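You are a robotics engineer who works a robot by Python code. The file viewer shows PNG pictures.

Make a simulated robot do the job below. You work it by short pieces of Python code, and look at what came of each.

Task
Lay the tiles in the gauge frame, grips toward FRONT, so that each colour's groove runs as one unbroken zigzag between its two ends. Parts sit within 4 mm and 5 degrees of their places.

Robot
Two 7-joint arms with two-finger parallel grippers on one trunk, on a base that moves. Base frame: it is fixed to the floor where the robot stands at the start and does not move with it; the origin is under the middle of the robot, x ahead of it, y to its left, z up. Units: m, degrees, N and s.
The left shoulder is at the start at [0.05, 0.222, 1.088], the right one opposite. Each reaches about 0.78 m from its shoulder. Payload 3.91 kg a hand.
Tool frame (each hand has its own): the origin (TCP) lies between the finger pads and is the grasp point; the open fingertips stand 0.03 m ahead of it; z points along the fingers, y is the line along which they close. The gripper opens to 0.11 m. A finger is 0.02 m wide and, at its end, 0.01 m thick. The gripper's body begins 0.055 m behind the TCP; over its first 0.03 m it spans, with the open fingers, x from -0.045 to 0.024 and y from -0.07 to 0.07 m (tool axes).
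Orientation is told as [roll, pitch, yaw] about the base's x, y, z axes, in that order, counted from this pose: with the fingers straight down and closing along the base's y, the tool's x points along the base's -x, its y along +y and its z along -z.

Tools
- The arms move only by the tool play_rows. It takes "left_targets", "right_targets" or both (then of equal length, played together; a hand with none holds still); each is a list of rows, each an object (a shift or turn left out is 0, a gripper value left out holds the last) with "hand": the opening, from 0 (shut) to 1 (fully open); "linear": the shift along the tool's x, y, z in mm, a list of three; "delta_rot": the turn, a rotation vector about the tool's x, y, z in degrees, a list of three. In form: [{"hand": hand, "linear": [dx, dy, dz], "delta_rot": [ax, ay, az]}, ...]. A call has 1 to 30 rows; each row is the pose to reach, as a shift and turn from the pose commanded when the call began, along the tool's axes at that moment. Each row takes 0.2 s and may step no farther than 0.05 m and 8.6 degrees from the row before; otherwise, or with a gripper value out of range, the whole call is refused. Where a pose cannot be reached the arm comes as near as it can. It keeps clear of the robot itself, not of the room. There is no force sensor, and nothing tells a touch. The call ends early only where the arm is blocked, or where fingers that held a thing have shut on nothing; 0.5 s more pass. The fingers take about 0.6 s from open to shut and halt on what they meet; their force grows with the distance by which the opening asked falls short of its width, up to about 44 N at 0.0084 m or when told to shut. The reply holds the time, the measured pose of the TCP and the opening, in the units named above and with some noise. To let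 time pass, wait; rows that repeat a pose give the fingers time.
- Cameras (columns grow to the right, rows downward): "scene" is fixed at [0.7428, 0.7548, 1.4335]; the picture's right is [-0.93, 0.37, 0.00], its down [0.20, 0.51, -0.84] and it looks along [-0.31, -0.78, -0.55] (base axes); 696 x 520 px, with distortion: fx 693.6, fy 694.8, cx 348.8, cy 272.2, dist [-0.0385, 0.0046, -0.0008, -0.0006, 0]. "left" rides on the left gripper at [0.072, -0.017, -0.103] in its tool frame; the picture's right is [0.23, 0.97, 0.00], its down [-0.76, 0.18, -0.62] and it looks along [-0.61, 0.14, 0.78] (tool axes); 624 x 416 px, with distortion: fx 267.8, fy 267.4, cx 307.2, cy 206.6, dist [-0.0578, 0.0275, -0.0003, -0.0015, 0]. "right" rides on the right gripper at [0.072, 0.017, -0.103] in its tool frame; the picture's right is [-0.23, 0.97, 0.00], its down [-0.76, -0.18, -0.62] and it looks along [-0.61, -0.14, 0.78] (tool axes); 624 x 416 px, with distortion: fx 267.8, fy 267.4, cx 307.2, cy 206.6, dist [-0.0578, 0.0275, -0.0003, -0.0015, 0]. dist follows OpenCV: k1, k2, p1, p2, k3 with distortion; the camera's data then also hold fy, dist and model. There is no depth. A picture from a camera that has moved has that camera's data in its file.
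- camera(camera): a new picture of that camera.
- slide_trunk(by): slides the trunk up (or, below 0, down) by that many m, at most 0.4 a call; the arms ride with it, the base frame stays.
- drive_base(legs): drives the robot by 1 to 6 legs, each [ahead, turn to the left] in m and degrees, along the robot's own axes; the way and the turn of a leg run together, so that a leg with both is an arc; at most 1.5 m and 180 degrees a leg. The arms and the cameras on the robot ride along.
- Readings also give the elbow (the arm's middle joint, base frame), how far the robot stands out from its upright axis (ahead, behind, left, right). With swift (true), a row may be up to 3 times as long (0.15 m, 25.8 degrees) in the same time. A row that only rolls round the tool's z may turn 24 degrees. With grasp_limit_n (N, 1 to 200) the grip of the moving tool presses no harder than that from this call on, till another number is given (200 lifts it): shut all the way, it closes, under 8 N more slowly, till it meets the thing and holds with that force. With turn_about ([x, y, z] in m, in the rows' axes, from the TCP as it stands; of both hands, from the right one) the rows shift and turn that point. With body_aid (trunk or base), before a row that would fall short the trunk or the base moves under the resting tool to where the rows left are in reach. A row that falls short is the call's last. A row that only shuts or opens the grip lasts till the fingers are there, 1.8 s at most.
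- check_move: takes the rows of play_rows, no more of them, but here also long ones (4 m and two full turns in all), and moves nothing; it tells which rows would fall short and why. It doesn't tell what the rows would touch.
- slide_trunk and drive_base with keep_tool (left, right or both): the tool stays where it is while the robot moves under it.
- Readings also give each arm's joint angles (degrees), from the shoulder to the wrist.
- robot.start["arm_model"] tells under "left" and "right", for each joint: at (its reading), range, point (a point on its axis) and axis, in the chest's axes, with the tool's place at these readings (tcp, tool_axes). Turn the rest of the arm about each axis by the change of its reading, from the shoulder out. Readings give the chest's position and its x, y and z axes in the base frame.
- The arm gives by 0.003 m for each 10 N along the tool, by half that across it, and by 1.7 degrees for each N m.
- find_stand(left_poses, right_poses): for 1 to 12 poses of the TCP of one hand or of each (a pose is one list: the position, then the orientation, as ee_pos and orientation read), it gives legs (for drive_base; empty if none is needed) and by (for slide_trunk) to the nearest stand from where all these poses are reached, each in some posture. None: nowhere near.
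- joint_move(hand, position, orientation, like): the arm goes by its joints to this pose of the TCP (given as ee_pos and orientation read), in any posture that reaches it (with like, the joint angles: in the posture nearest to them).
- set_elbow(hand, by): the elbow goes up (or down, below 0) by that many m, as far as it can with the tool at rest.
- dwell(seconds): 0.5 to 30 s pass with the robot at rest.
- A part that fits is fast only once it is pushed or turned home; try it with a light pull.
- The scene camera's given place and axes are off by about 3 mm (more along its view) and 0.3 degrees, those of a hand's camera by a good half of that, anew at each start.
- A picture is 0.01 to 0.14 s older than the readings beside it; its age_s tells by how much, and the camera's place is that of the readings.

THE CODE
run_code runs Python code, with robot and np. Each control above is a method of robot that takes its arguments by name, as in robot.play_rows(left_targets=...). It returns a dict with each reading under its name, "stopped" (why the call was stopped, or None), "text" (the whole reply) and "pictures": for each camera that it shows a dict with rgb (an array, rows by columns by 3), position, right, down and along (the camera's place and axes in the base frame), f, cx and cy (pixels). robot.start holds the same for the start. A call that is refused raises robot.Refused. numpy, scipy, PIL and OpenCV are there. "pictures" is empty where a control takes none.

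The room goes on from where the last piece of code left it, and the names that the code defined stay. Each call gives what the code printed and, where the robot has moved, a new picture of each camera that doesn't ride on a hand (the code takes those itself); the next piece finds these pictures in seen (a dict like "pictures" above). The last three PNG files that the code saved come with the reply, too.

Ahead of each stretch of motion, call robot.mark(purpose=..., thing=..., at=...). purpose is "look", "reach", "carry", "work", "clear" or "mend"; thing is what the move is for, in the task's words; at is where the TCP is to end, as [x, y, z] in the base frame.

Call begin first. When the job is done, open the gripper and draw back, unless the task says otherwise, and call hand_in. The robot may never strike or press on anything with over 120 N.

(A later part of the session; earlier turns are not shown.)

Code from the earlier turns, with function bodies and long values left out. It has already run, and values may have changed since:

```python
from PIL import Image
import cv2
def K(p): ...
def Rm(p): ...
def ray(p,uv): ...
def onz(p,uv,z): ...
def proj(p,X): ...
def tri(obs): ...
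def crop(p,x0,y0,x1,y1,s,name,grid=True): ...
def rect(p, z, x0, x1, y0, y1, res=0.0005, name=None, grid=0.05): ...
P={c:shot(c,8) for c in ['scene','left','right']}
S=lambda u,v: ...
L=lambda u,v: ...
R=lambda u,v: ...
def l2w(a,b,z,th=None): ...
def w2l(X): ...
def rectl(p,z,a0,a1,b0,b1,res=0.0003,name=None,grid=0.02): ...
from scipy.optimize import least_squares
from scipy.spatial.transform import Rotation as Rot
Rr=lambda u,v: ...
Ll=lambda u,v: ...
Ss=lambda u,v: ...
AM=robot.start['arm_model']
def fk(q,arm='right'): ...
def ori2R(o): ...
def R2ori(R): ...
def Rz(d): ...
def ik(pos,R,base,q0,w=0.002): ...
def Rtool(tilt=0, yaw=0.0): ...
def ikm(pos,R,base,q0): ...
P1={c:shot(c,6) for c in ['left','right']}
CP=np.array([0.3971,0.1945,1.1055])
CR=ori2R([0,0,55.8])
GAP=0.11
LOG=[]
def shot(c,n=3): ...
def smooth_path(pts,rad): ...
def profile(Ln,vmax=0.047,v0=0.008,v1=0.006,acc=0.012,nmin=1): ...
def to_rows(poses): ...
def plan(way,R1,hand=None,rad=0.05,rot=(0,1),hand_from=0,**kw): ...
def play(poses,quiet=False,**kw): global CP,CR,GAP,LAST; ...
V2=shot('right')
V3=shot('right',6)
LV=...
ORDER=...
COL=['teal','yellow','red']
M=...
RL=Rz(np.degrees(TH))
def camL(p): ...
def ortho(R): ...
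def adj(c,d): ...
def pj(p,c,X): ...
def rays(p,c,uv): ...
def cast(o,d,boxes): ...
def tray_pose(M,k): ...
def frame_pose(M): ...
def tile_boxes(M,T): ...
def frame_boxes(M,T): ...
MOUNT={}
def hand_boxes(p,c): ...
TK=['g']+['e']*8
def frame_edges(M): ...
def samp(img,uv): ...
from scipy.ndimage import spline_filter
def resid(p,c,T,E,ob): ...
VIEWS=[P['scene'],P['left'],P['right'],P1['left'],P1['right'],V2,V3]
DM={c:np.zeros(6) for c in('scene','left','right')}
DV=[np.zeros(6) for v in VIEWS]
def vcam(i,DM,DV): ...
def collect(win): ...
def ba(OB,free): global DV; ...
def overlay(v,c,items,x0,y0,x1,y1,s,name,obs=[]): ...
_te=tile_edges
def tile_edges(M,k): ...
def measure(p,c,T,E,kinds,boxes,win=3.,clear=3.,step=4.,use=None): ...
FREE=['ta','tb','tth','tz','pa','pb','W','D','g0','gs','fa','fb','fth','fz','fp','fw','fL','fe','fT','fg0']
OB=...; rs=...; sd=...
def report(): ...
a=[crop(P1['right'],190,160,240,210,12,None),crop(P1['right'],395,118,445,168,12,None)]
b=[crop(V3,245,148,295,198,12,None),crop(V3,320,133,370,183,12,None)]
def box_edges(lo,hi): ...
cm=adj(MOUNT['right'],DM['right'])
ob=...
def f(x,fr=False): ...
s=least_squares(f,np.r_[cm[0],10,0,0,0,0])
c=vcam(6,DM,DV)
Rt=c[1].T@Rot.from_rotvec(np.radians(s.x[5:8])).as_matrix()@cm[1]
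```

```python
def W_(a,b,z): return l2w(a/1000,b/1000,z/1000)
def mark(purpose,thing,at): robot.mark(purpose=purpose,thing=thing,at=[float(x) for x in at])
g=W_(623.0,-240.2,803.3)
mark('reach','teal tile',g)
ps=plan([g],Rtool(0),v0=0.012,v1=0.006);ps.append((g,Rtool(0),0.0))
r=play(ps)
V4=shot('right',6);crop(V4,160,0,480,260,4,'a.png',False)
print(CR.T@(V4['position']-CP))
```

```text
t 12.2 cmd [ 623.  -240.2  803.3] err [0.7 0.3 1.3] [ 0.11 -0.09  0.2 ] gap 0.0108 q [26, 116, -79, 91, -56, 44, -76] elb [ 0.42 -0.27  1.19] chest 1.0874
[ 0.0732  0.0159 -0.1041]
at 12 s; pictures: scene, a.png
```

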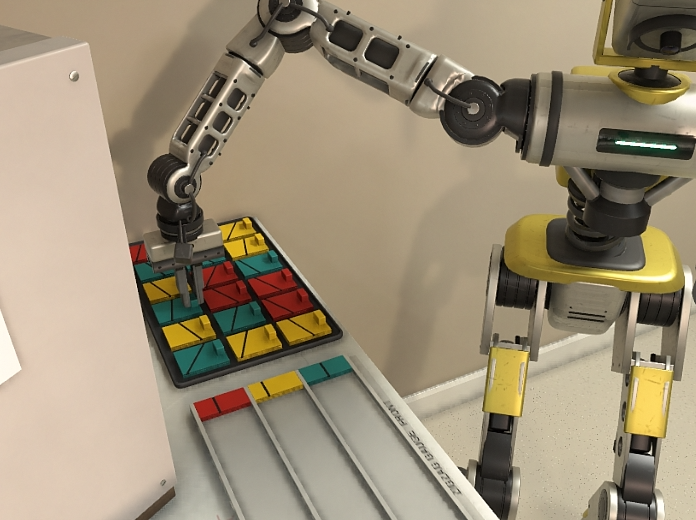

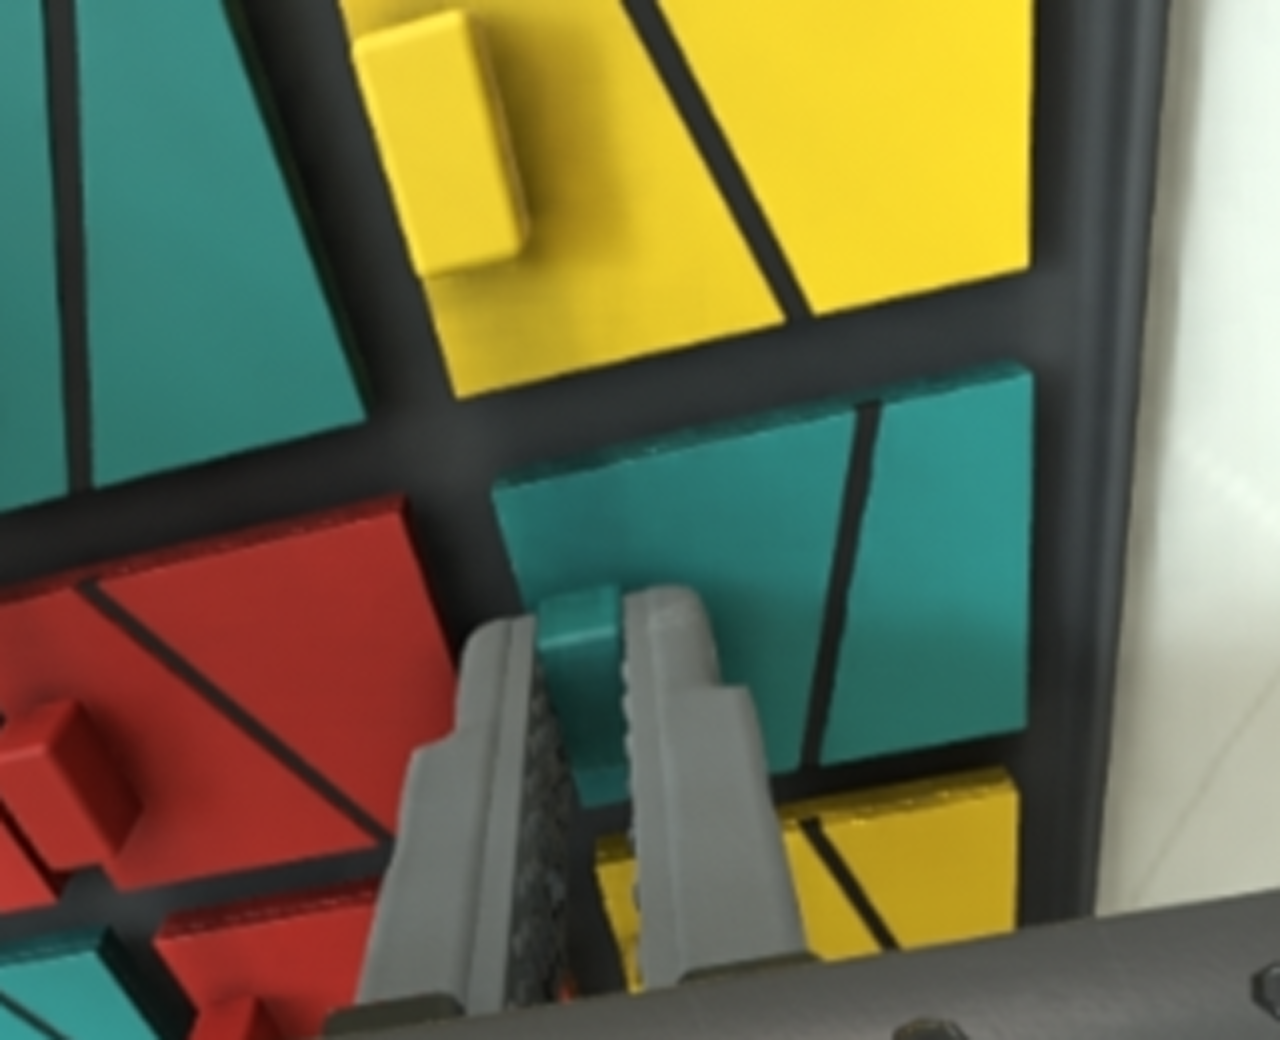

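```python
def rob(r,s=.3): return np.sign(r)*np.sqrt(np.log1p((r/s)**2))*s/.5
def cam0(v):
    o,R=camL(v);return adj((o,ortho(R)),DM[v['cam']])
def mvT(T,d): return T[0]+d[:3],Rot.from_rotvec(np.radians(d[3:6])).as_matrix()@T[1]
def mvC(c,d,piv):
    Rr=Rot.from_rotvec(np.radians(d[3:6])).as_matrix();return Rr@(c[0]-piv)+piv+d[:3],c[1]@Rr.T
def locate(v,items,boxes,c0=None,prior=(1,1,.7,.1,.1,.2),wins=(4,2,1.5)):
    c0=cam0(v) if c0 is None else c0;d=np.zeros(6);piv=w2l(v['CP'])*1000-[0,0,33]
    for win in wins:
        c=mvC(c0,d,piv);B=hand_boxes(v,c)+(boxes(c) if callable(boxes) else boxes)
        ob=[(T,E,measure(v,c,T,E,kd,B,win,use=use)) for T,E,kd,use in items];ob=[o for o in ob if o[2] is not None]
        g=lambda x:np.concatenate([resid(v,mvC(c0,x,piv),*o) for o in ob])
        d=least_squares(lambda x:np.r_[rob(g(x),.3 if win<3 else 1.),x/prior],d,method='lm').x
    r=g(d);return mvC(c0,d,piv),d,ob,(len(r),round(float(np.median(abs(r))*1.48),2))
def fit_tile(v,c,k,T0,boxes=[],prior=(2,2,1,.4,.4,2),wins=(4,2,1.5),use=None,clear=2.5):
    d=np.zeros(6);E=tile_edges(M,k)
    for win in wins:
        T=mvT(T0,d);ob=measure(v,c,T,E,TK,hand_boxes(v,c)+tile_boxes(M,T)+boxes,win,clear=clear,step=3,use=use)
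        if ob is None: return None,None,(0,0)
        g=lambda x:resid(v,c,mvT(T0,x),E,ob)
        d=least_squares(lambda x:np.r_[rob(g(x),.3 if win<3 else 1.),x/prior],d,method='lm').x
    r=g(d);return mvT(T0,d),ob,(len(r),round(float(np.median(abs(r))*1.48),2))
def show(T): return np.round(np.r_[T[0],Rot.from_matrix(T[1]).as_rotvec(degrees=True)],2)
INTRAY=[k for k in LV]
def loc_tray(v,skip=None):
    ks=[k for k in INTRAY if k!=skip]
    return locate(v,[(tray_pose(M,k),tile_edges(M,k),TK,None) for k in ks],[b for k in INTRAY for b in tile_boxes(M,tray_pose(M,k))])
k=(2,3)
c,d,ob,st=loc_tray(V4,k);print(d,st)
T,o,st=fit_tile(V4,c,k,tray_pose(M,k));print(show(T),st,show(tray_pose(M,k)))
def toC(c,T): return c[1]@(T[0]-c[0]),c[1]@T[1]
def frC(c,H): return c[0]+c[1].T@H[0],c[1].T@H[1]
HELD=toC(c,T)
INTRAY.remove(k);V4['tiles']=list(INTRAY);V4['boxes']=tile_boxes(M,T)
a,b=M['fa']-26,M['fb']+27+1.0
mark('carry','teal tile',W_(a,b,805))
ps=plan([W_(623,-240.2,855),W_(a,b,855),W_(a,b,817)],Rtool(0),rad=[(0.03,0.05),(0.05,0.025)])
r=play(ps)
V5=shot('right',6);crop(V5,160,0,624,260,3,'a.png',False)
print(CR.T@(V5['position']-CP))
```

```text
[ 0.9704 -0.0901  0.0474 -0.0396  0.0588  0.0561] (492, 0.1)
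[ 649.84 -239.82  770.24   -0.08    0.02   -0.04] (121, 0.1) [ 649.03 -239.75  770.27    0.      0.     -0.05]
t 14.9 cmd [472.4  44.2 817. ] err [ 1.1  0.5 -0.4] [0.1  0.01 0.2 ] gap 0.0108 q [-29, 124, -7, 132, -91, 42, 10] elb [ 0.49 -0.15  1.22] chest 1.0876
[ 0.074   0.016  -0.1022]
at 15 s; pictures: scene, a.png
```

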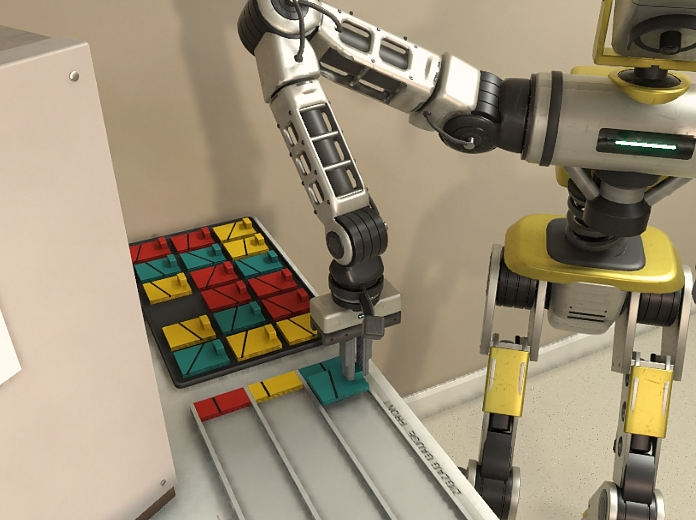

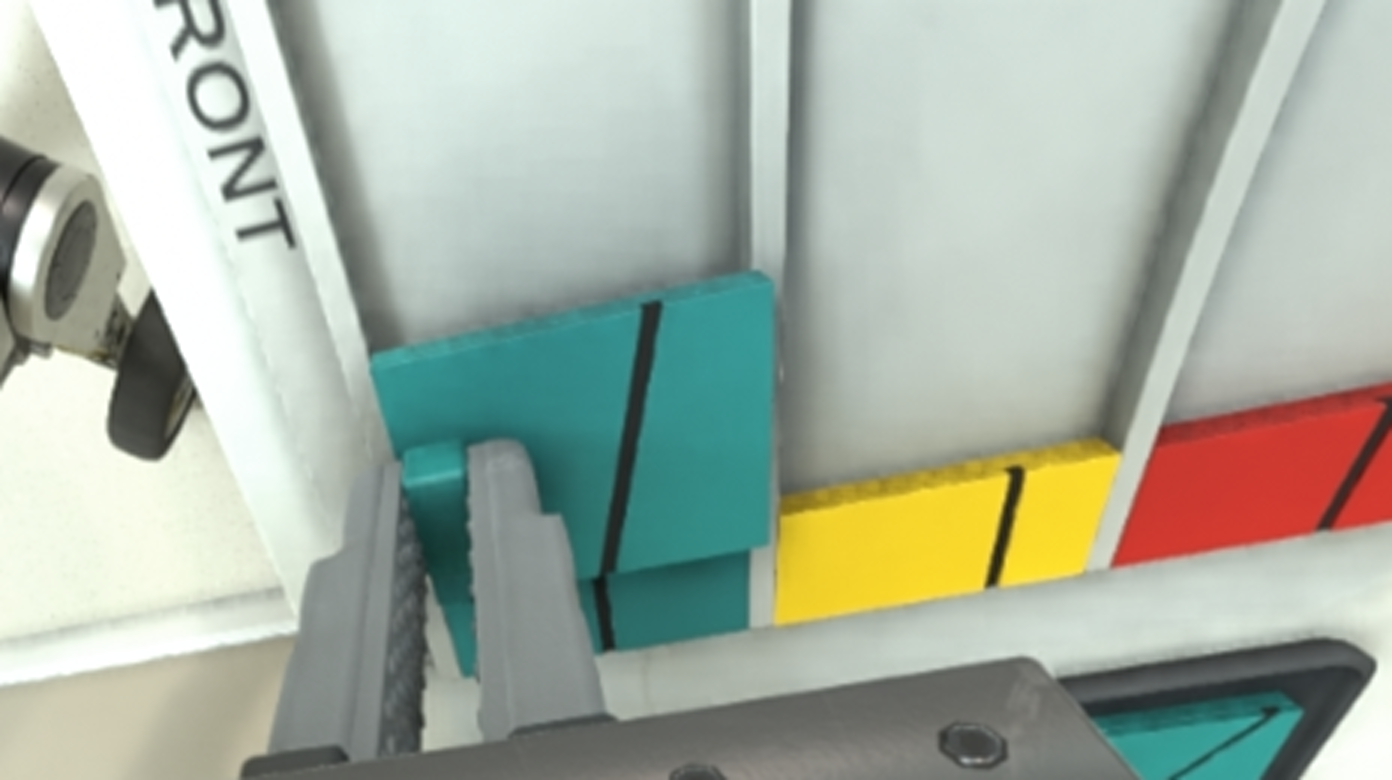

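```python
_fe=frame_edges
def frame_edges(M):
    w=M['fw']/2;a0=-M['fp']+w;a1=3*M['fp']-w;e=M['fe'];Ln=M['fL']
    return np.concatenate([_fe(M),np.array([([a0,-e,0],[a0,Ln+e,0]),([a1,-e,0],[a1,Ln+e,0])])])
FK=['g','e','e','e','e','e']*6+['r']*8
FUSE=[i for i in range(44) if not(i<36 and i%6==5)]
PLACED={}
def loc_frame(v,held=None,**kw):
    F=frame_pose(M)
    bx=lambda c:frame_boxes(M,F)+[b for T in PLACED.values() for b in tile_boxes(M,T)]+(tile_boxes(M,frC(c,held)) if held else [])
    return locate(v,[(F,frame_edges(M),FK,FUSE)],bx,**kw)
c,d,ob,st=loc_frame(V5,HELD);print(d,st,show(frC(c,HELD)))
T,o,st=fit_tile(V5,c,k,frC(c,HELD),prior=(.5,.5,.5,.4,.4,.5),wins=(2,1.5));print(show(T),st)
V5['tiles']=list(INTRAY);V5['boxes']=tile_boxes(M,T)
overlay(V5,c,[(frame_pose(M),frame_edges(M)),(T,tile_edges(M,k))],200,0,624,260,3,'a.png',[x[2] for x in ob]+[o])
def collect(win):
    OB=[]
    for i,v in enumerate(VIEWS):
        c=vcam(i,DM,DV);tl=v.get('tiles',list(LV))
        B=hand_boxes(v,c)+frame_boxes(M,frame_pose(M))+[b for k in tl for b in tile_boxes(M,tray_pose(M,k))]+v.get('boxes',[])
        for k in tl:
            ob=measure(v,c,tray_pose(M,k),tile_edges(M,k),TK,B,win)
            if ob is not None: OB.append((i,k,ob))
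        ob=measure(v,c,frame_pose(M),frame_edges(M),FK,B,win,use=None if i>=5 else list(range(36)))
        if ob is not None: OB.append((i,'f',ob))
    return OB
VIEWS+=[V4,V5];DV+=[np.zeros(6),np.zeros(6)]
for win in(3,1.5):
    OB=collect(win);rs,sd=ba(OB,FREE)
report()
c,d,ob,st=loc_frame(V5,HELD);print('\n',d,st,show(frC(c,HELD)))
r_=resid(V5,c,*ob[0]);ei=ob[0][2][:,0]
print([(int(e),int((ei==e).sum()),round(float(np.median(r_[ei==e])),2)) for e in np.unique(ei)])
```

```text
[ 0.5975 -1.1694  1.9954  0.0083  0.0281  0.0157] (243, 0.23) [498.93  44.46 783.95   0.01   0.01  -0.1 ]
[499.06  44.22 783.45  -0.08   0.18  -0.05] (105, 0.15)
{'ta': (485.18, 0.36), 'tb': (-106.53, 0.37), 'tth': (-0.07, 0.06), 'tz': (769.85, 1.15), 'pa': (82.11, 0.11), 'pb': (66.52, 0.08), 'W': (54.03, 0.07), 'D': (70.32, 0.1), 'g0': (28.24, 0.09), 'gs': (6.71, 0.03), 'fa': (498.49, 0.36), 'fb': (16.49, 0.39), 'fth': (-0.05, 0.07), 'fz': (771.44, 1.15), 'fp': (76.97, 0.12), 'fw': (71.17, 0.12), 'fL': (324.95, 0.61), 'fe': (31.4, 0.14), 'fT': (7.39, 0.16), 'fg0': (28.31, 0.12)}
{'scene': array([-4.6597, -0.7022, -0.9386,  0.1886, -0.0886,  0.078 ]), 'left': array([ 1.5063, -0.3817, -1.0822,  0.0375,  0.1657, -0.0695]), 'right': array([-0.2185, -1.2783, -2.1647, -0.102 ,  0.1107,  0.0241])}
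[[-0.1294 -0.0195 -0.0094  0.0075 -0.0036  0.0031]
 [ 0.2632 -0.0451 -0.0671  0.0084  0.0288 -0.0122]
 [-0.3316  0.0926  0.1973  0.0236  0.0254  0.0517]
 [-0.0017 -0.0211 -0.0004 -0.0024 -0.0023  0.001 ]
 [ 0.1584 -0.1067 -0.2038  0.0038 -0.0308 -0.0184]
 [-0.4199 -0.7334  0.306  -0.0231  0.0379 -0.015 ]
 [-0.3516 -0.2897  0.0563 -0.0747  0.0056 -0.0329]
 [ 0.5521 -0.3513  0.1361  0.0064 -0.0117  0.0322]
 [ 0.3542  1.1657 -0.6296  0.0478 -0.0087 -0.0137]]
0 409 0.12; 1 267 0.11; 2 146 0.18; 3 23 0.08; 4 197 0.2; 5 286 0.14; 6 515 0.1; 7 491 0.11; 8 291 0.13; 
 [ 0.2392 -0.7696  1.3413 -0.021   0.0243 -0.0047] (241, 0.13) [499.14  44.83 783.47  -0.04   0.05  -0.12]
[(1, 1, -0.17), (2, 5, -0.29), (12, 7, -0.01), (13, 5, 0.15), (14, 7, -0.12), (15, 1, -0.13), (16, 26, -0.08), (24, 6, 0.42), (25, 8, -0.01), (27, 20, 0.07), (28, 14, 0.03), (37, 19, 0.08), (38, 22, 0.03), (39, 36, -0.06), (40, 34, 0.04), (42, 30, -0.06)]
at 15 s; pictures: a.png
```

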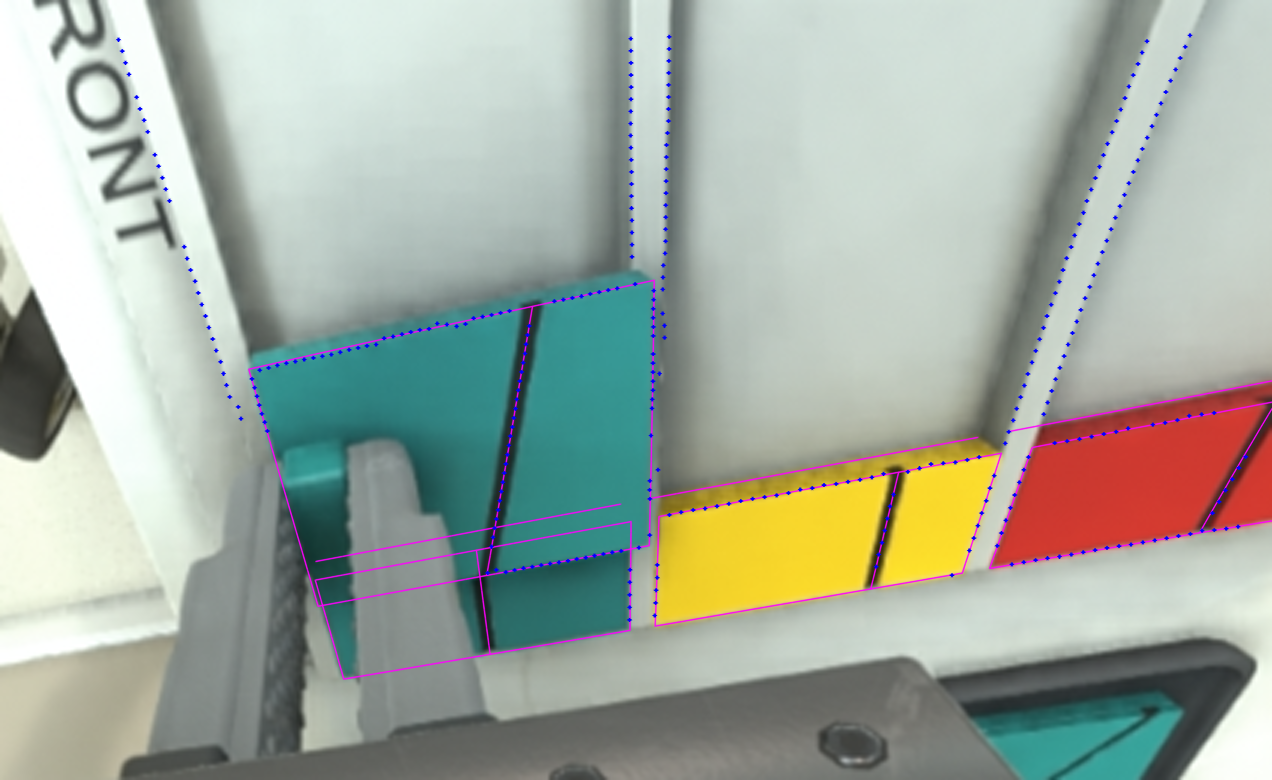

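```python
c4,d,ob,st=loc_tray(V4);T4,o,st=fit_tile(V4,c4,k,tray_pose(M,k));HELD=toC(c4,T4)
c5,d,ob,st=loc_frame(V5,HELD);T5=frC(c5,HELD)
def cmdL(v=None):
    p,R=(CP,CR) if v is None else (v['CP'],v['CR']);return w2l(p)*1000,RL.T@R
for v,c in((V2,vcam(5,DM,DV)),(V3,vcam(6,DM,DV)),(V4,c4),(V5,c5)):
    p,R=cmdL(v);print(c[0]-p,Rot.from_matrix(c[1].T@c4[1]).as_rotvec(degrees=True))
print(show(T4),show(T5))
OFF=np.array([0.9,0.3,0.6]);p,R=cmdL(V4);CAMT=(R.T@(c4[0]-p-OFF),c4[1]@R)
def cam0(v):
    p,R=cmdL(v);return p+OFF+R@CAMT[0],CAMT[1]@R.T
def lane_a(l,b): return M['fa']+l*M['fp']-np.radians(M['fth'])*(b-M['fb'])
def pose_for(Tnow,tgt,yaw=None):
    p,R=cmdL();dy=0 if yaw is None else yaw-show(Tnow)[5]
    Rr=Rz(dy);return W_(*(np.array(tgt)+Rr@(p-Tnow[0]))),RL@Rr@R
bt=M['fb']+M['W']/2;at=lane_a(0,bt)
ps=[pose_for(T5,[at,bt+db,M['fz']+dz],M['fth'])+(None,) for db,dz in((1,10),(1,5.5),(0.9,1.2),(-0.15,0.2))]
r=play(ps)
V6=shot('right',6);crop(V6,240,40,480,250,5,'a.png',False)
c,d,ob,st=loc_frame(V6,HELD);print(d,st,show(frC(c,HELD)),at,bt)
T,o,st=fit_tile(V6,c,k,frC(c,HELD),prior=(.5,.5,.5,.4,.4,.5),wins=(2,1.5),use=[0,1,2,3]);print(show(T),st)
```

```text
[ 17.3969  75.0872 104.6057] [ 0.0433 -0.0428 -0.1402]
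[ 16.8583  75.7416 104.1715] [-0.083   0.0056  0.0214]
[ 16.7928  75.5633 104.6433] [0. 0. 0.]
[ 16.6539  75.6436 104.4069] [ 0.0254  0.0176 -0.0569]
[ 650.03 -239.83  769.82   -0.07   -0.03   -0.05] [499.14  44.72 783.25  -0.04  -0.01  -0.1 ]
t 15.9 cmd [471.7  42.8 805.4] err [1.6 1.1 0.9] [ 0.11 -0.09  0.15] gap 0.0108 q [-32, 123, -6, 131, -94, 41, 12] elb [ 0.49 -0.14  1.21] chest 1.0876
[ 0.0347  1.423  -0.2137  0.0189 -0.0294 -0.0665] (273, 0.12) [498.8   44.61 771.71  -0.05  -0.05  -0.06] 498.5093569883699 43.502191843196
[498.79  44.63 771.97  -0.07  -0.08  -0.03] (102, 0.13)
at 16 s; pictures: scene, a.png
```

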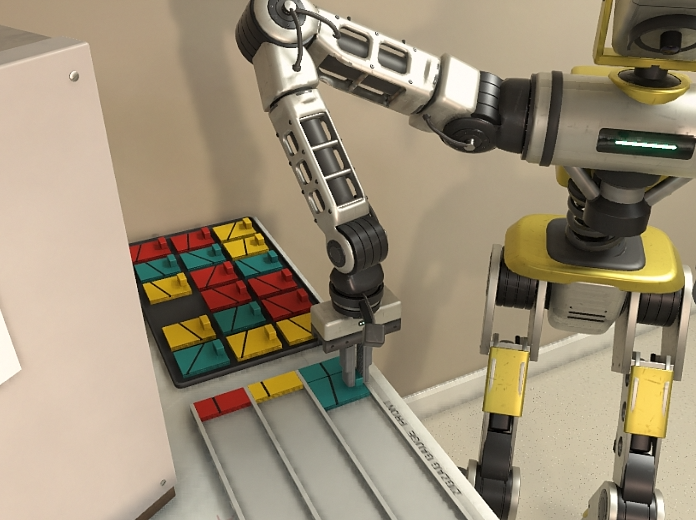

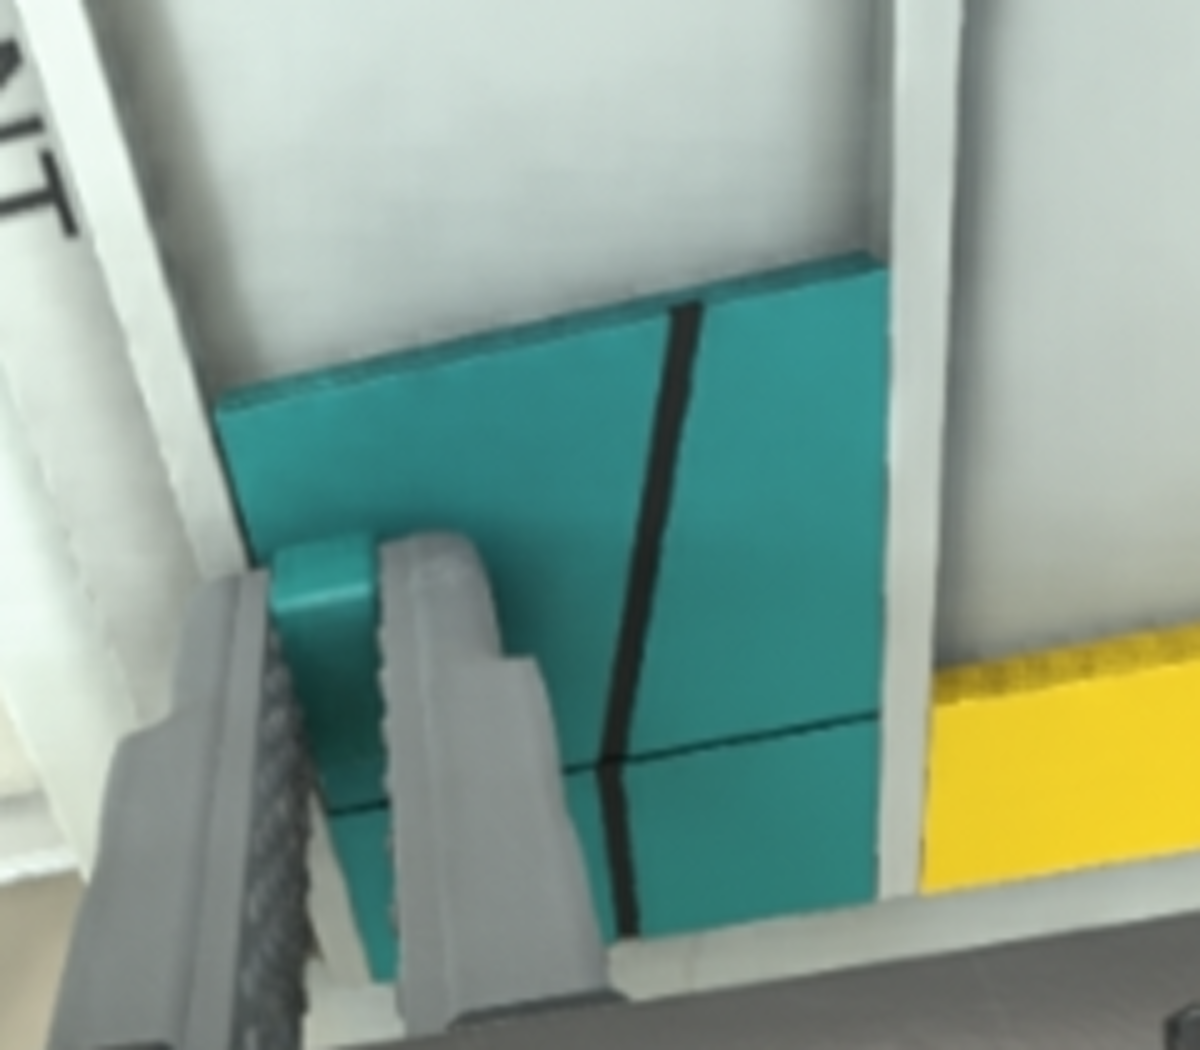

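```python
p,R=cmdL()
r=play([(W_(*(p+[-0.1,-1.1,0.1])),CR,None)])
V7=shot('right',6);crop(V7,240,40,480,250,5,'a.png',False)
c,d,ob,st=loc_frame(V7,HELD);print(d,st,show(frC(c,HELD)),at,bt)
T,o,st=fit_tile(V7,c,k,frC(c,HELD),prior=(.5,.5,.5,.4,.4,.5),wins=(2,1.5),use=[0,1,2,3]);print(show(T),st)
```

```text
t 16.4 cmd [471.6  41.7 805.5] err [1.9 1.7 1. ] [0.3  0.03 0.15] gap 0.0108 q [-31, 123, -7, 131, -94, 41, 12] elb [ 0.49 -0.14  1.22] chest 1.0876
[ 0.1357  1.873  -0.2839  0.0211 -0.0045 -0.0648] (279, 0.11) [498.8   43.96 771.73  -0.05  -0.03  -0.06] 498.5093569883699 43.502191843196
[498.79  43.97 771.97  -0.08  -0.05  -0.03] (102, 0.13)
at 16 s; pictures: scene, a.png
```

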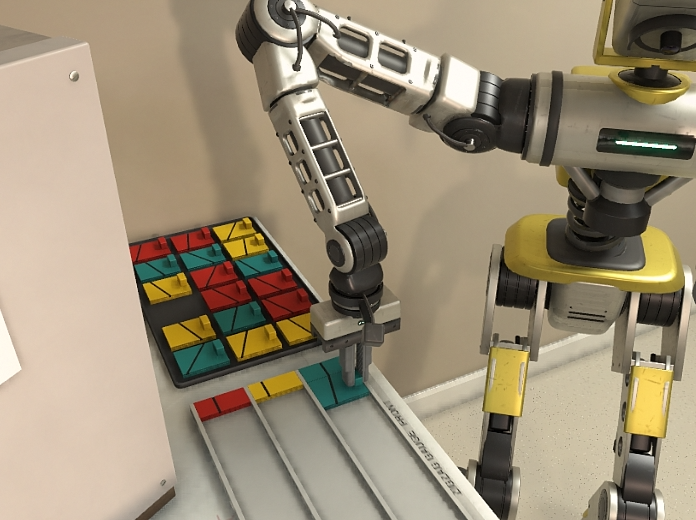

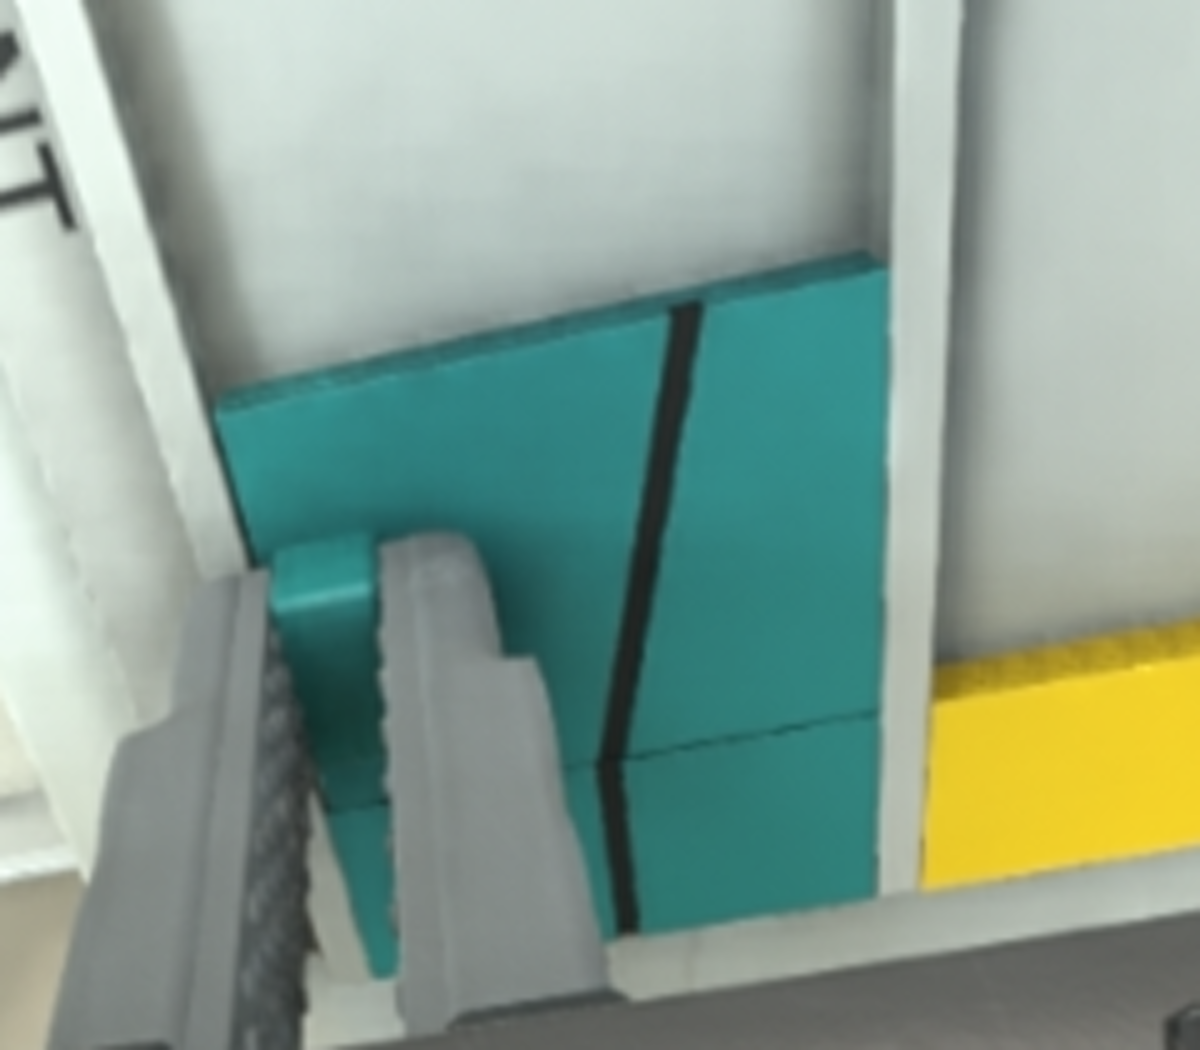

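```python
c,d,ob,st=loc_frame(V7,HELD,prior=(2,2,2,.5,.5,.5));print('loose',d,st,show(frC(c,HELD)))
LANE={k:l for l,o in ORDER.items() for k in o};OPEN=0.24;SH={}
def name(k): return COL[LANE[k]]+' tile'
def release(k,T):
    mark('clear',name(k),CP)
    play([(CP.copy(),CR.copy(),OPEN)],quiet=True)
    v=shot('right',4);SH[k,'rel']=v;PLACED[k]=T
    c,d,ob,st=loc_frame(v)
    T2,o,st2=fit_tile(v,c,k,T,prior=(1,1,1,.5,.5,1),wins=(3,1.5),use=[0,1,2,3]);PLACED[k]=T2
    print('released',d.round(2),st,show(T2),st2)
def pick(k,tilt=0):
    global HELD
    T0=tray_pose(M,k);R=Rtool(tilt);Rl=RL.T@R
    tip=T0[0]+[M['ka'],0,2.9+10*np.sin(np.radians(tilt))*.6]
    g=tip-Rl[:,2]*31.2-OFF+[-.05,-.1,0];p,_=cmdL()
    mark('reach',name(k),W_(*g))
    ps=plan([W_(p[0],p[1],845),W_(g[0],g[1],845),W_(*g)],R,rad=[(0.03,0.05),(0.05,0.028)],rot=(0.1,0.8),v0=0.012,v1=0.008)
    play(ps+[(ps[-1][0],R,0.0)])
    assert 0.009<GAP<0.0125,GAP
    v=shot('right',4);SH[k,'pick']=v
    c,d,ob,st=loc_tray(v,k)
    T,o,st2=fit_tile(v,c,k,T0);print('picked',d.round(2),st,show(T)-show(T0),st2)
    HELD=toC(c,T);INTRAY.remove(k);v['tiles']=list(INTRAY);v['boxes']=tile_boxes(M,T)
def slot_b(k):
    o=ORDER[LANE[k]];return M['fb']+M['W']*(5-o.index(k)+.5)
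def carry(k,bt,dz=12):
    p,R=cmdL();T=frC(cam0({'CP':CP,'CR':CR}),HELD)
    e,Re=pose_for(T,[lane_a(LANE[k],bt),bt,M['fz']+dz],M['fth']);el=w2l(e)*1000
    mark('carry',name(k),e-[0,0,(dz-.5)/1000])
    play(plan([W_(p[0],p[1],p[2]+52),W_(el[0],el[1],p[2]+52),e],Re,rad=[(0.03,0.05),(0.05,0.025)]))
    return look(k,'hover')
def look(k,tag):
    global CUR
    v=shot('right',4);SH[k,tag]=v
    c,d,ob,st=loc_frame(v,HELD);Th=frC(c,HELD)
    T,o,st2=fit_tile(v,c,k,Th,prior=(.5,.5,.3,.3,.3,.5),wins=(2,1.5),use=[0,1,2,3])
    print(tag,d.round(2),st,'held',show(Th),'fit',show(T),st2,'want',np.round([lane_a(LANE[k],slot_b(k)),slot_b(k),M['fz']],2))
    v['c']=c;v['ob']=ob;v['T']=T;v['tiles']=list(INTRAY);v['boxes']=[b for t in [T]+list(PLACED.values()) for b in tile_boxes(M,t)]
    crop(v,200,0,520,250,4,tag+'.png',False);CUR=Th
    return Th,T
release(k,T)
k=(2,5);pick(k)
Th,T=carry(k,slot_b(k)+1.5)
```

```text
loose [ 0.1288  1.9071 -0.278   0.0177 -0.0052 -0.0736] (279, 0.11) [498.8   43.99 771.74  -0.05  -0.03  -0.07]
released [ 0.82  0.26 -0.92  0.17  0.05 -0.19] (278, 0.13) [498.36  44.24 773.55   0.     0.26  -0.24] (102, 0.18)
t 20.8 cmd [ 622.1 -373.2  803.3] err [0.5 2.2 1.3] [ 0.12 -0.19  0.1 ] gap 0.0107 q [44, 116, -102, 70, -44, 51, -104] elb [ 0.4  -0.3   1.16] chest 1.0872
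picked [-1.71  1.82  0.21 -0.04 -0.11 -0.15] (489, 0.11) [-1.6  -0.03 -0.22 -0.1   0.09 -0.04] (116, 0.09)
t 24.5 cmd [471.5 100.5 817.4] err [ 0.9  0.6 -0.6] [ 0.11 -0.09  0.18] gap 0.0107 q [-42, 132, 8, 126, -85, 41, 14] elb [ 0.5  -0.09  1.23] chest 1.0874
hover [ 0.49 -0.04 -0.44 -0.03 -0.09  0.03] (212, 0.14) held [499.04  99.   783.04  -0.1    0.11  -0.02] fit [499.06  98.78 782.78  -0.09   0.14  -0.08] (97, 0.14) want [498.55  97.53 771.44]
at 24 s; pictures: scene, hover.png
```

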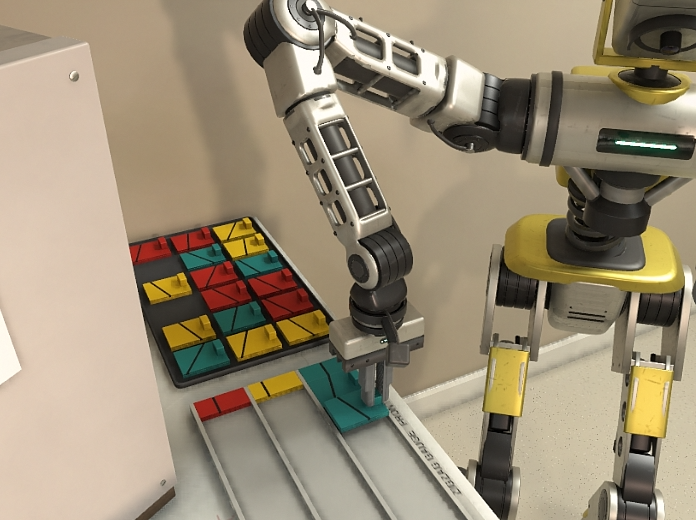

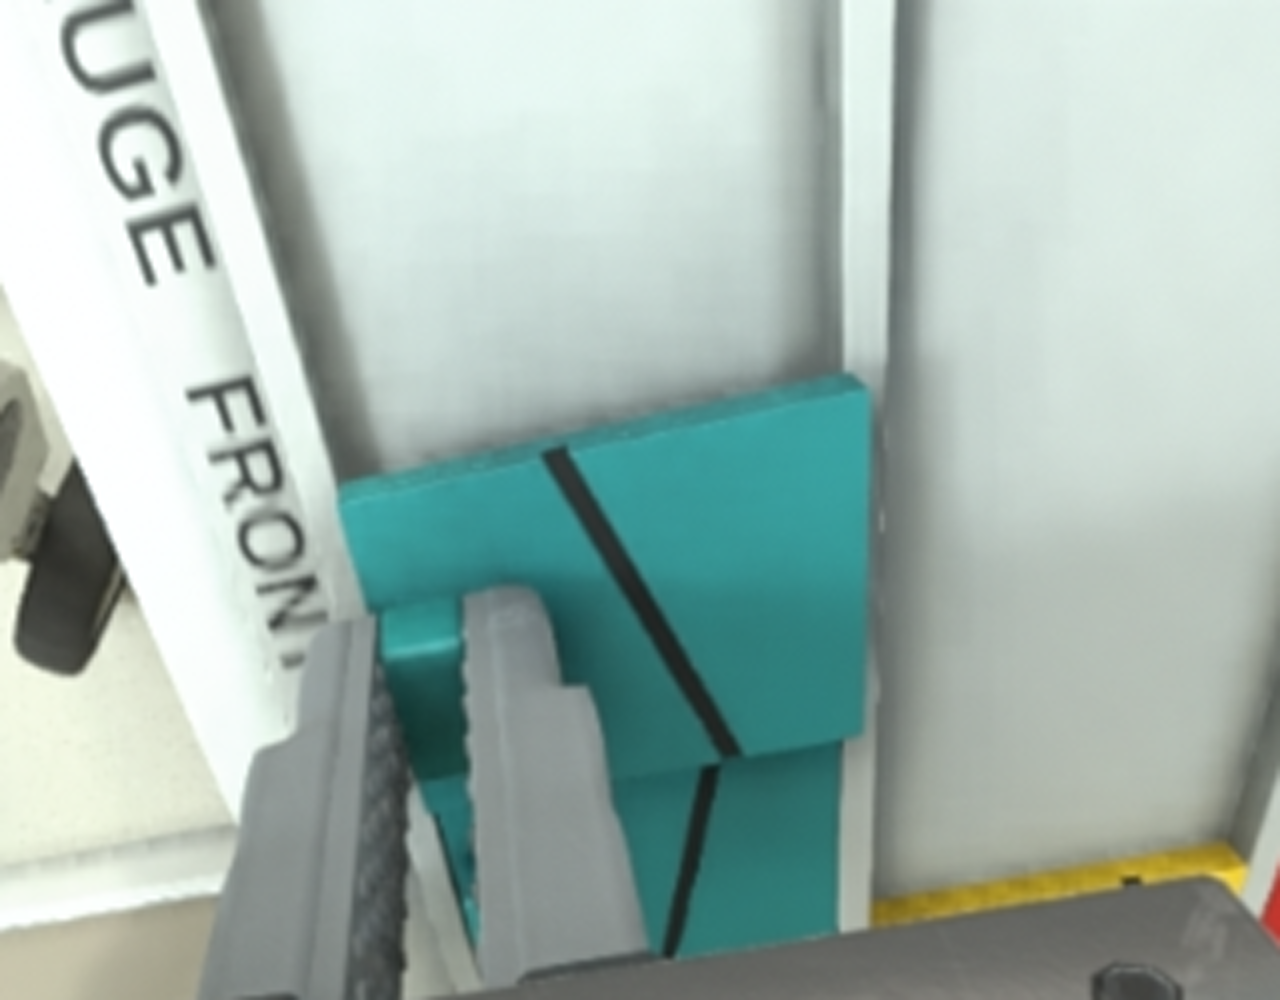

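```python
v=SH[(2,3),'rel'];PL=PLACED.copy()
c,d,ob,st=loc_frame(v);T2,o,st2=fit_tile(v,c,(2,3),PLACED[(2,3)],prior=(1,1,1,.5,.5,1),wins=(3,1.5),use=[0,1,2,3])
crop(v,240,40,480,250,5,'a.png',False)
overlay(v,c,[(frame_pose(M),frame_edges(M)),(T2,tile_edges(M,(2,3)))],200,0,624,260,3,'b.png',[x[2] for x in ob]+[o])
print(v['age_s'],v['gap'],w2l(v['position']-v['CP']))
```

```text
0.108 0.0267 [0.0186 0.0721 0.1041]
at 24 s; pictures: a.png, b.png
```

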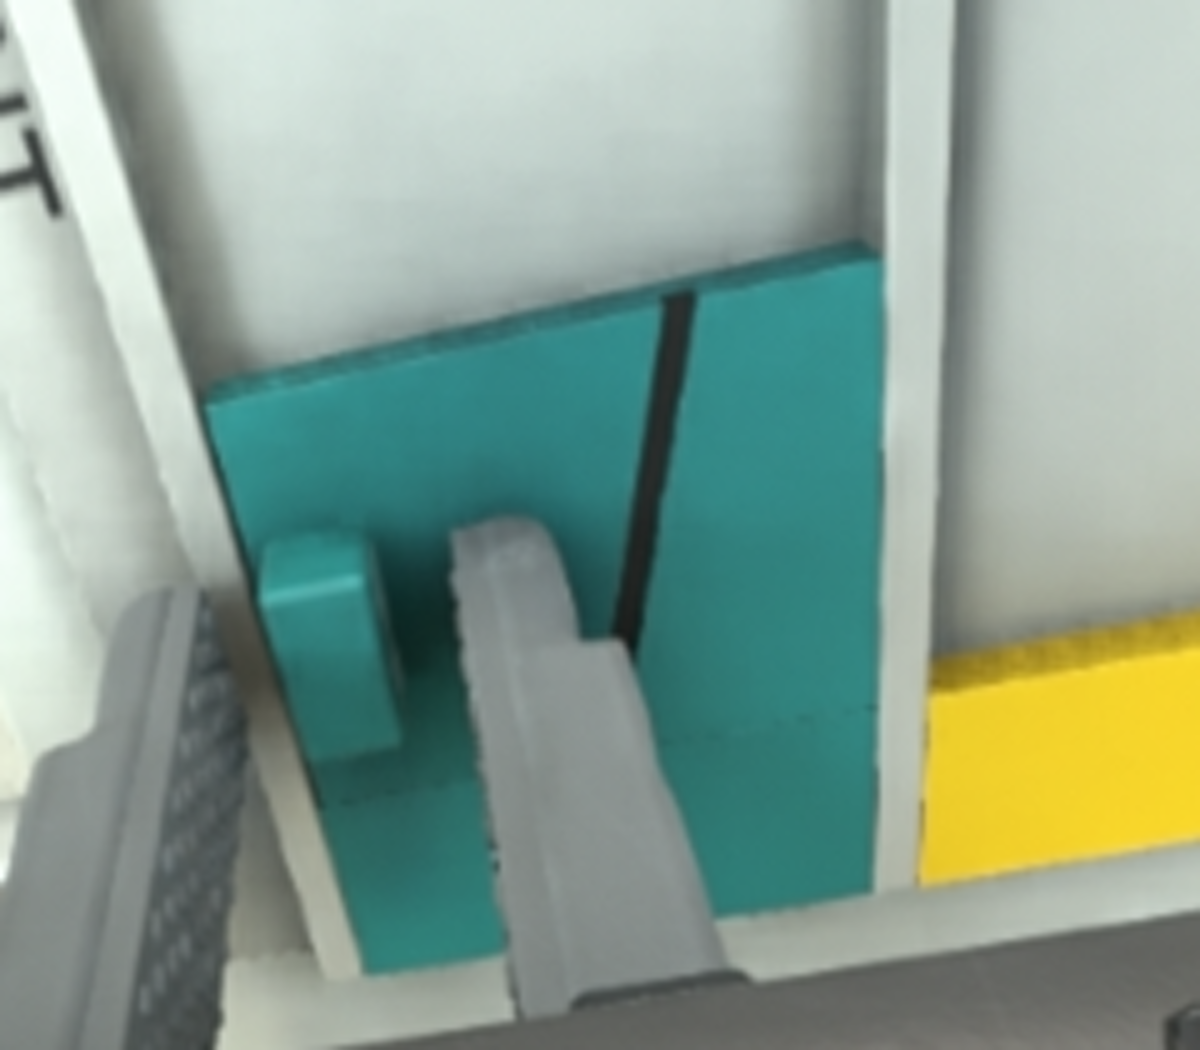

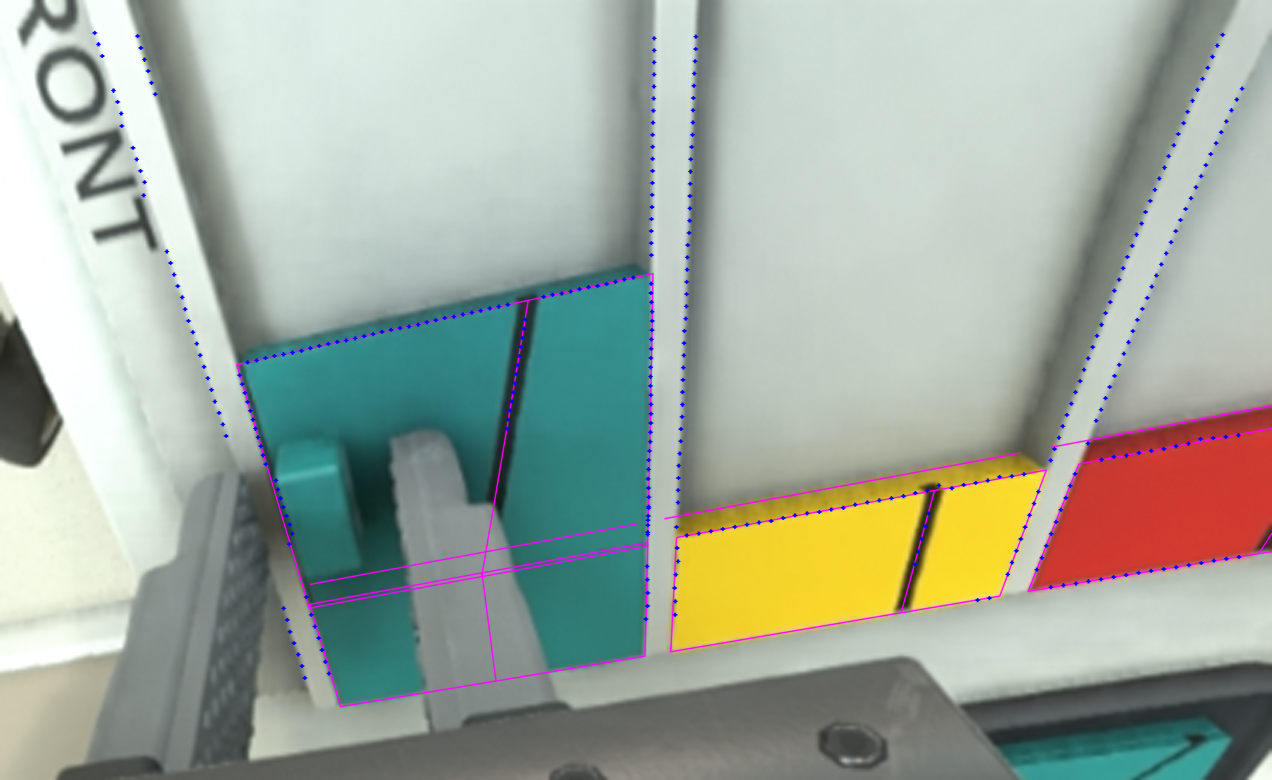

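```python
def flat(T): return np.r_[T[0][:2],M['fz']+.3],Rz(show(T)[5])
PLACED[(2,3)]=(np.array([498.8,43.7,M['fz']+.3]),Rz(-.05))
def release(k,T):
    mark('clear',name(k),CP)
    play([(CP.copy(),CR.copy(),OPEN)],quiet=True)
    v=shot('right',4);SH[k,'rel']=v;T=flat(T);PLACED[k]=T
    c,d,ob,st=loc_frame(v)
    T2,o,st2=fit_tile(v,c,k,T,prior=(1,2,.01,.01,.01,1),wins=(2,1.5),use=[0,3]);PLACED[k]=T2
    print('released',d.round(2),st,show(T2),st2)
def lower(k,Th,bt,db=1.5,over=1.0):
    at=lane_a(LANE[k],bt)
    ps=[pose_for(Th,[at,bt+d,M['fz']+dz],M['fth'])+(None,) for d,dz in((db,10),(db,5),(-over,1.6),(-over,0.1))]
    play(ps)
    return look(k,'down')
Th,T=lower(k,Th,slot_b(k))
```

```text
t 25.7 cmd [471.   98.  805.9] err [1.4 0.6 0.2] [ 0.11 -0.09  0.2 ] gap 0.0107 q [-44, 132, 8, 126, -87, 39, 16] elb [ 0.5  -0.08  1.22] chest 1.0874
down [ 0.13  0.67  0.4   0.02 -0.12  0.01] (236, 0.12) held [498.19  97.23 772.39  -0.05   0.08  -0.06] fit [498.31  97.33 773.18  -0.1   -0.39   0.09] (99, 0.24) want [498.55  97.53 771.44]
at 26 s; pictures: scene, down.png
```

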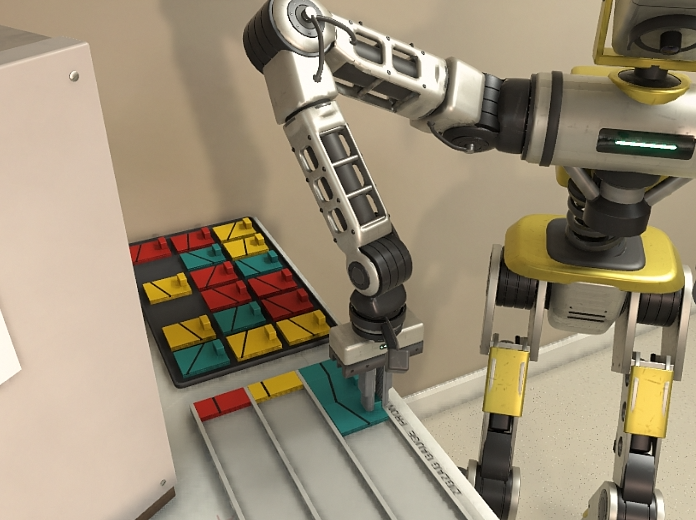

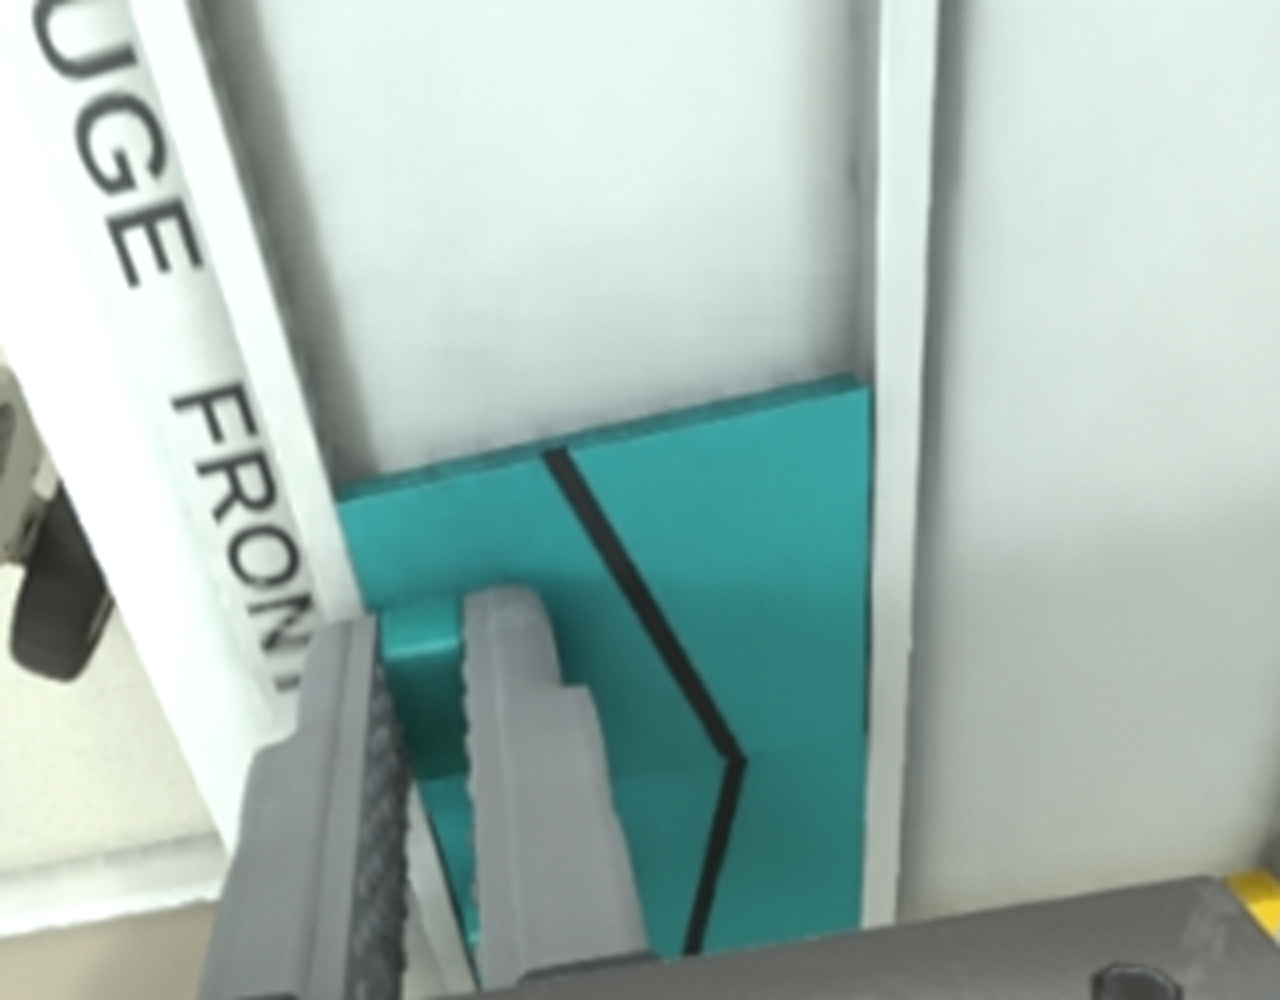

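```python
release(k,Th)
k=(1,2);pick(k)
Th,T=carry(k,slot_b(k)+2.5)
assert abs(Th[0][0]-T[0][0])<.4
Th,T=lower(k,Th,slot_b(k),db=2.5,over=1.3)
```

```text
released [ 0.08  0.44 -0.22  0.   -0.1   0.04] (250, 0.13) [498.26  97.14 771.74   0.    -0.    -0.1 ] (46, 0.07)
t 29.4 cmd [ 540.3 -173.5  803.3] err [ 1.7  1.6 -0.1] [ 0.12 -0.19  0.1 ] gap 0.0108 q [15, 125, -74, 117, -70, 30, -51] elb [ 0.41 -0.25  1.24] chest 1.089
picked [-0.19  0.95 -0.61  0.01 -0.06 -0.1 ] (489, 0.14) [-0.13 -0.1  -0.11 -0.08 -0.08  0.01] (116, 0.12)
t 32.3 cmd [471.6 154.7 816.5] err [0.  1.  1.3] [ 0.11 -0.09  0.19] gap 0.0108 q [-52, 137, 22, 118, -80, 44, 15] elb [ 0.5  -0.05  1.22] chest 1.0881
hover [ 0.26  0.42  0.64  0.03 -0.06  0.07] (198, 0.11) held [498.86 154.51 784.11  -0.06  -0.08   0.02] fit [498.91 154.28 783.82  -0.09   0.01  -0.05] (98, 0.1) want [498.6  151.56 771.44]
t 33.4 cmd [471.3 150.5 803.9] err [0.7 1.4 0.9] [ 0.31 -0.07  0.25] gap 0.0108 q [-53, 137, 20, 118, -82, 42, 16] elb [ 0.51 -0.04  1.21] chest 1.0881
down [ 0.67  1.52  1.34  0.16 -0.12  0.05] (206, 0.13) held [499.   151.35 772.26   0.07  -0.14  -0.06] fit [498.95 151.26 772.36   0.07  -0.12  -0.05] (98, 0.12) want [498.6  151.56 771.44]
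at 33 s; pictures: scene, hover.png, down.png
```

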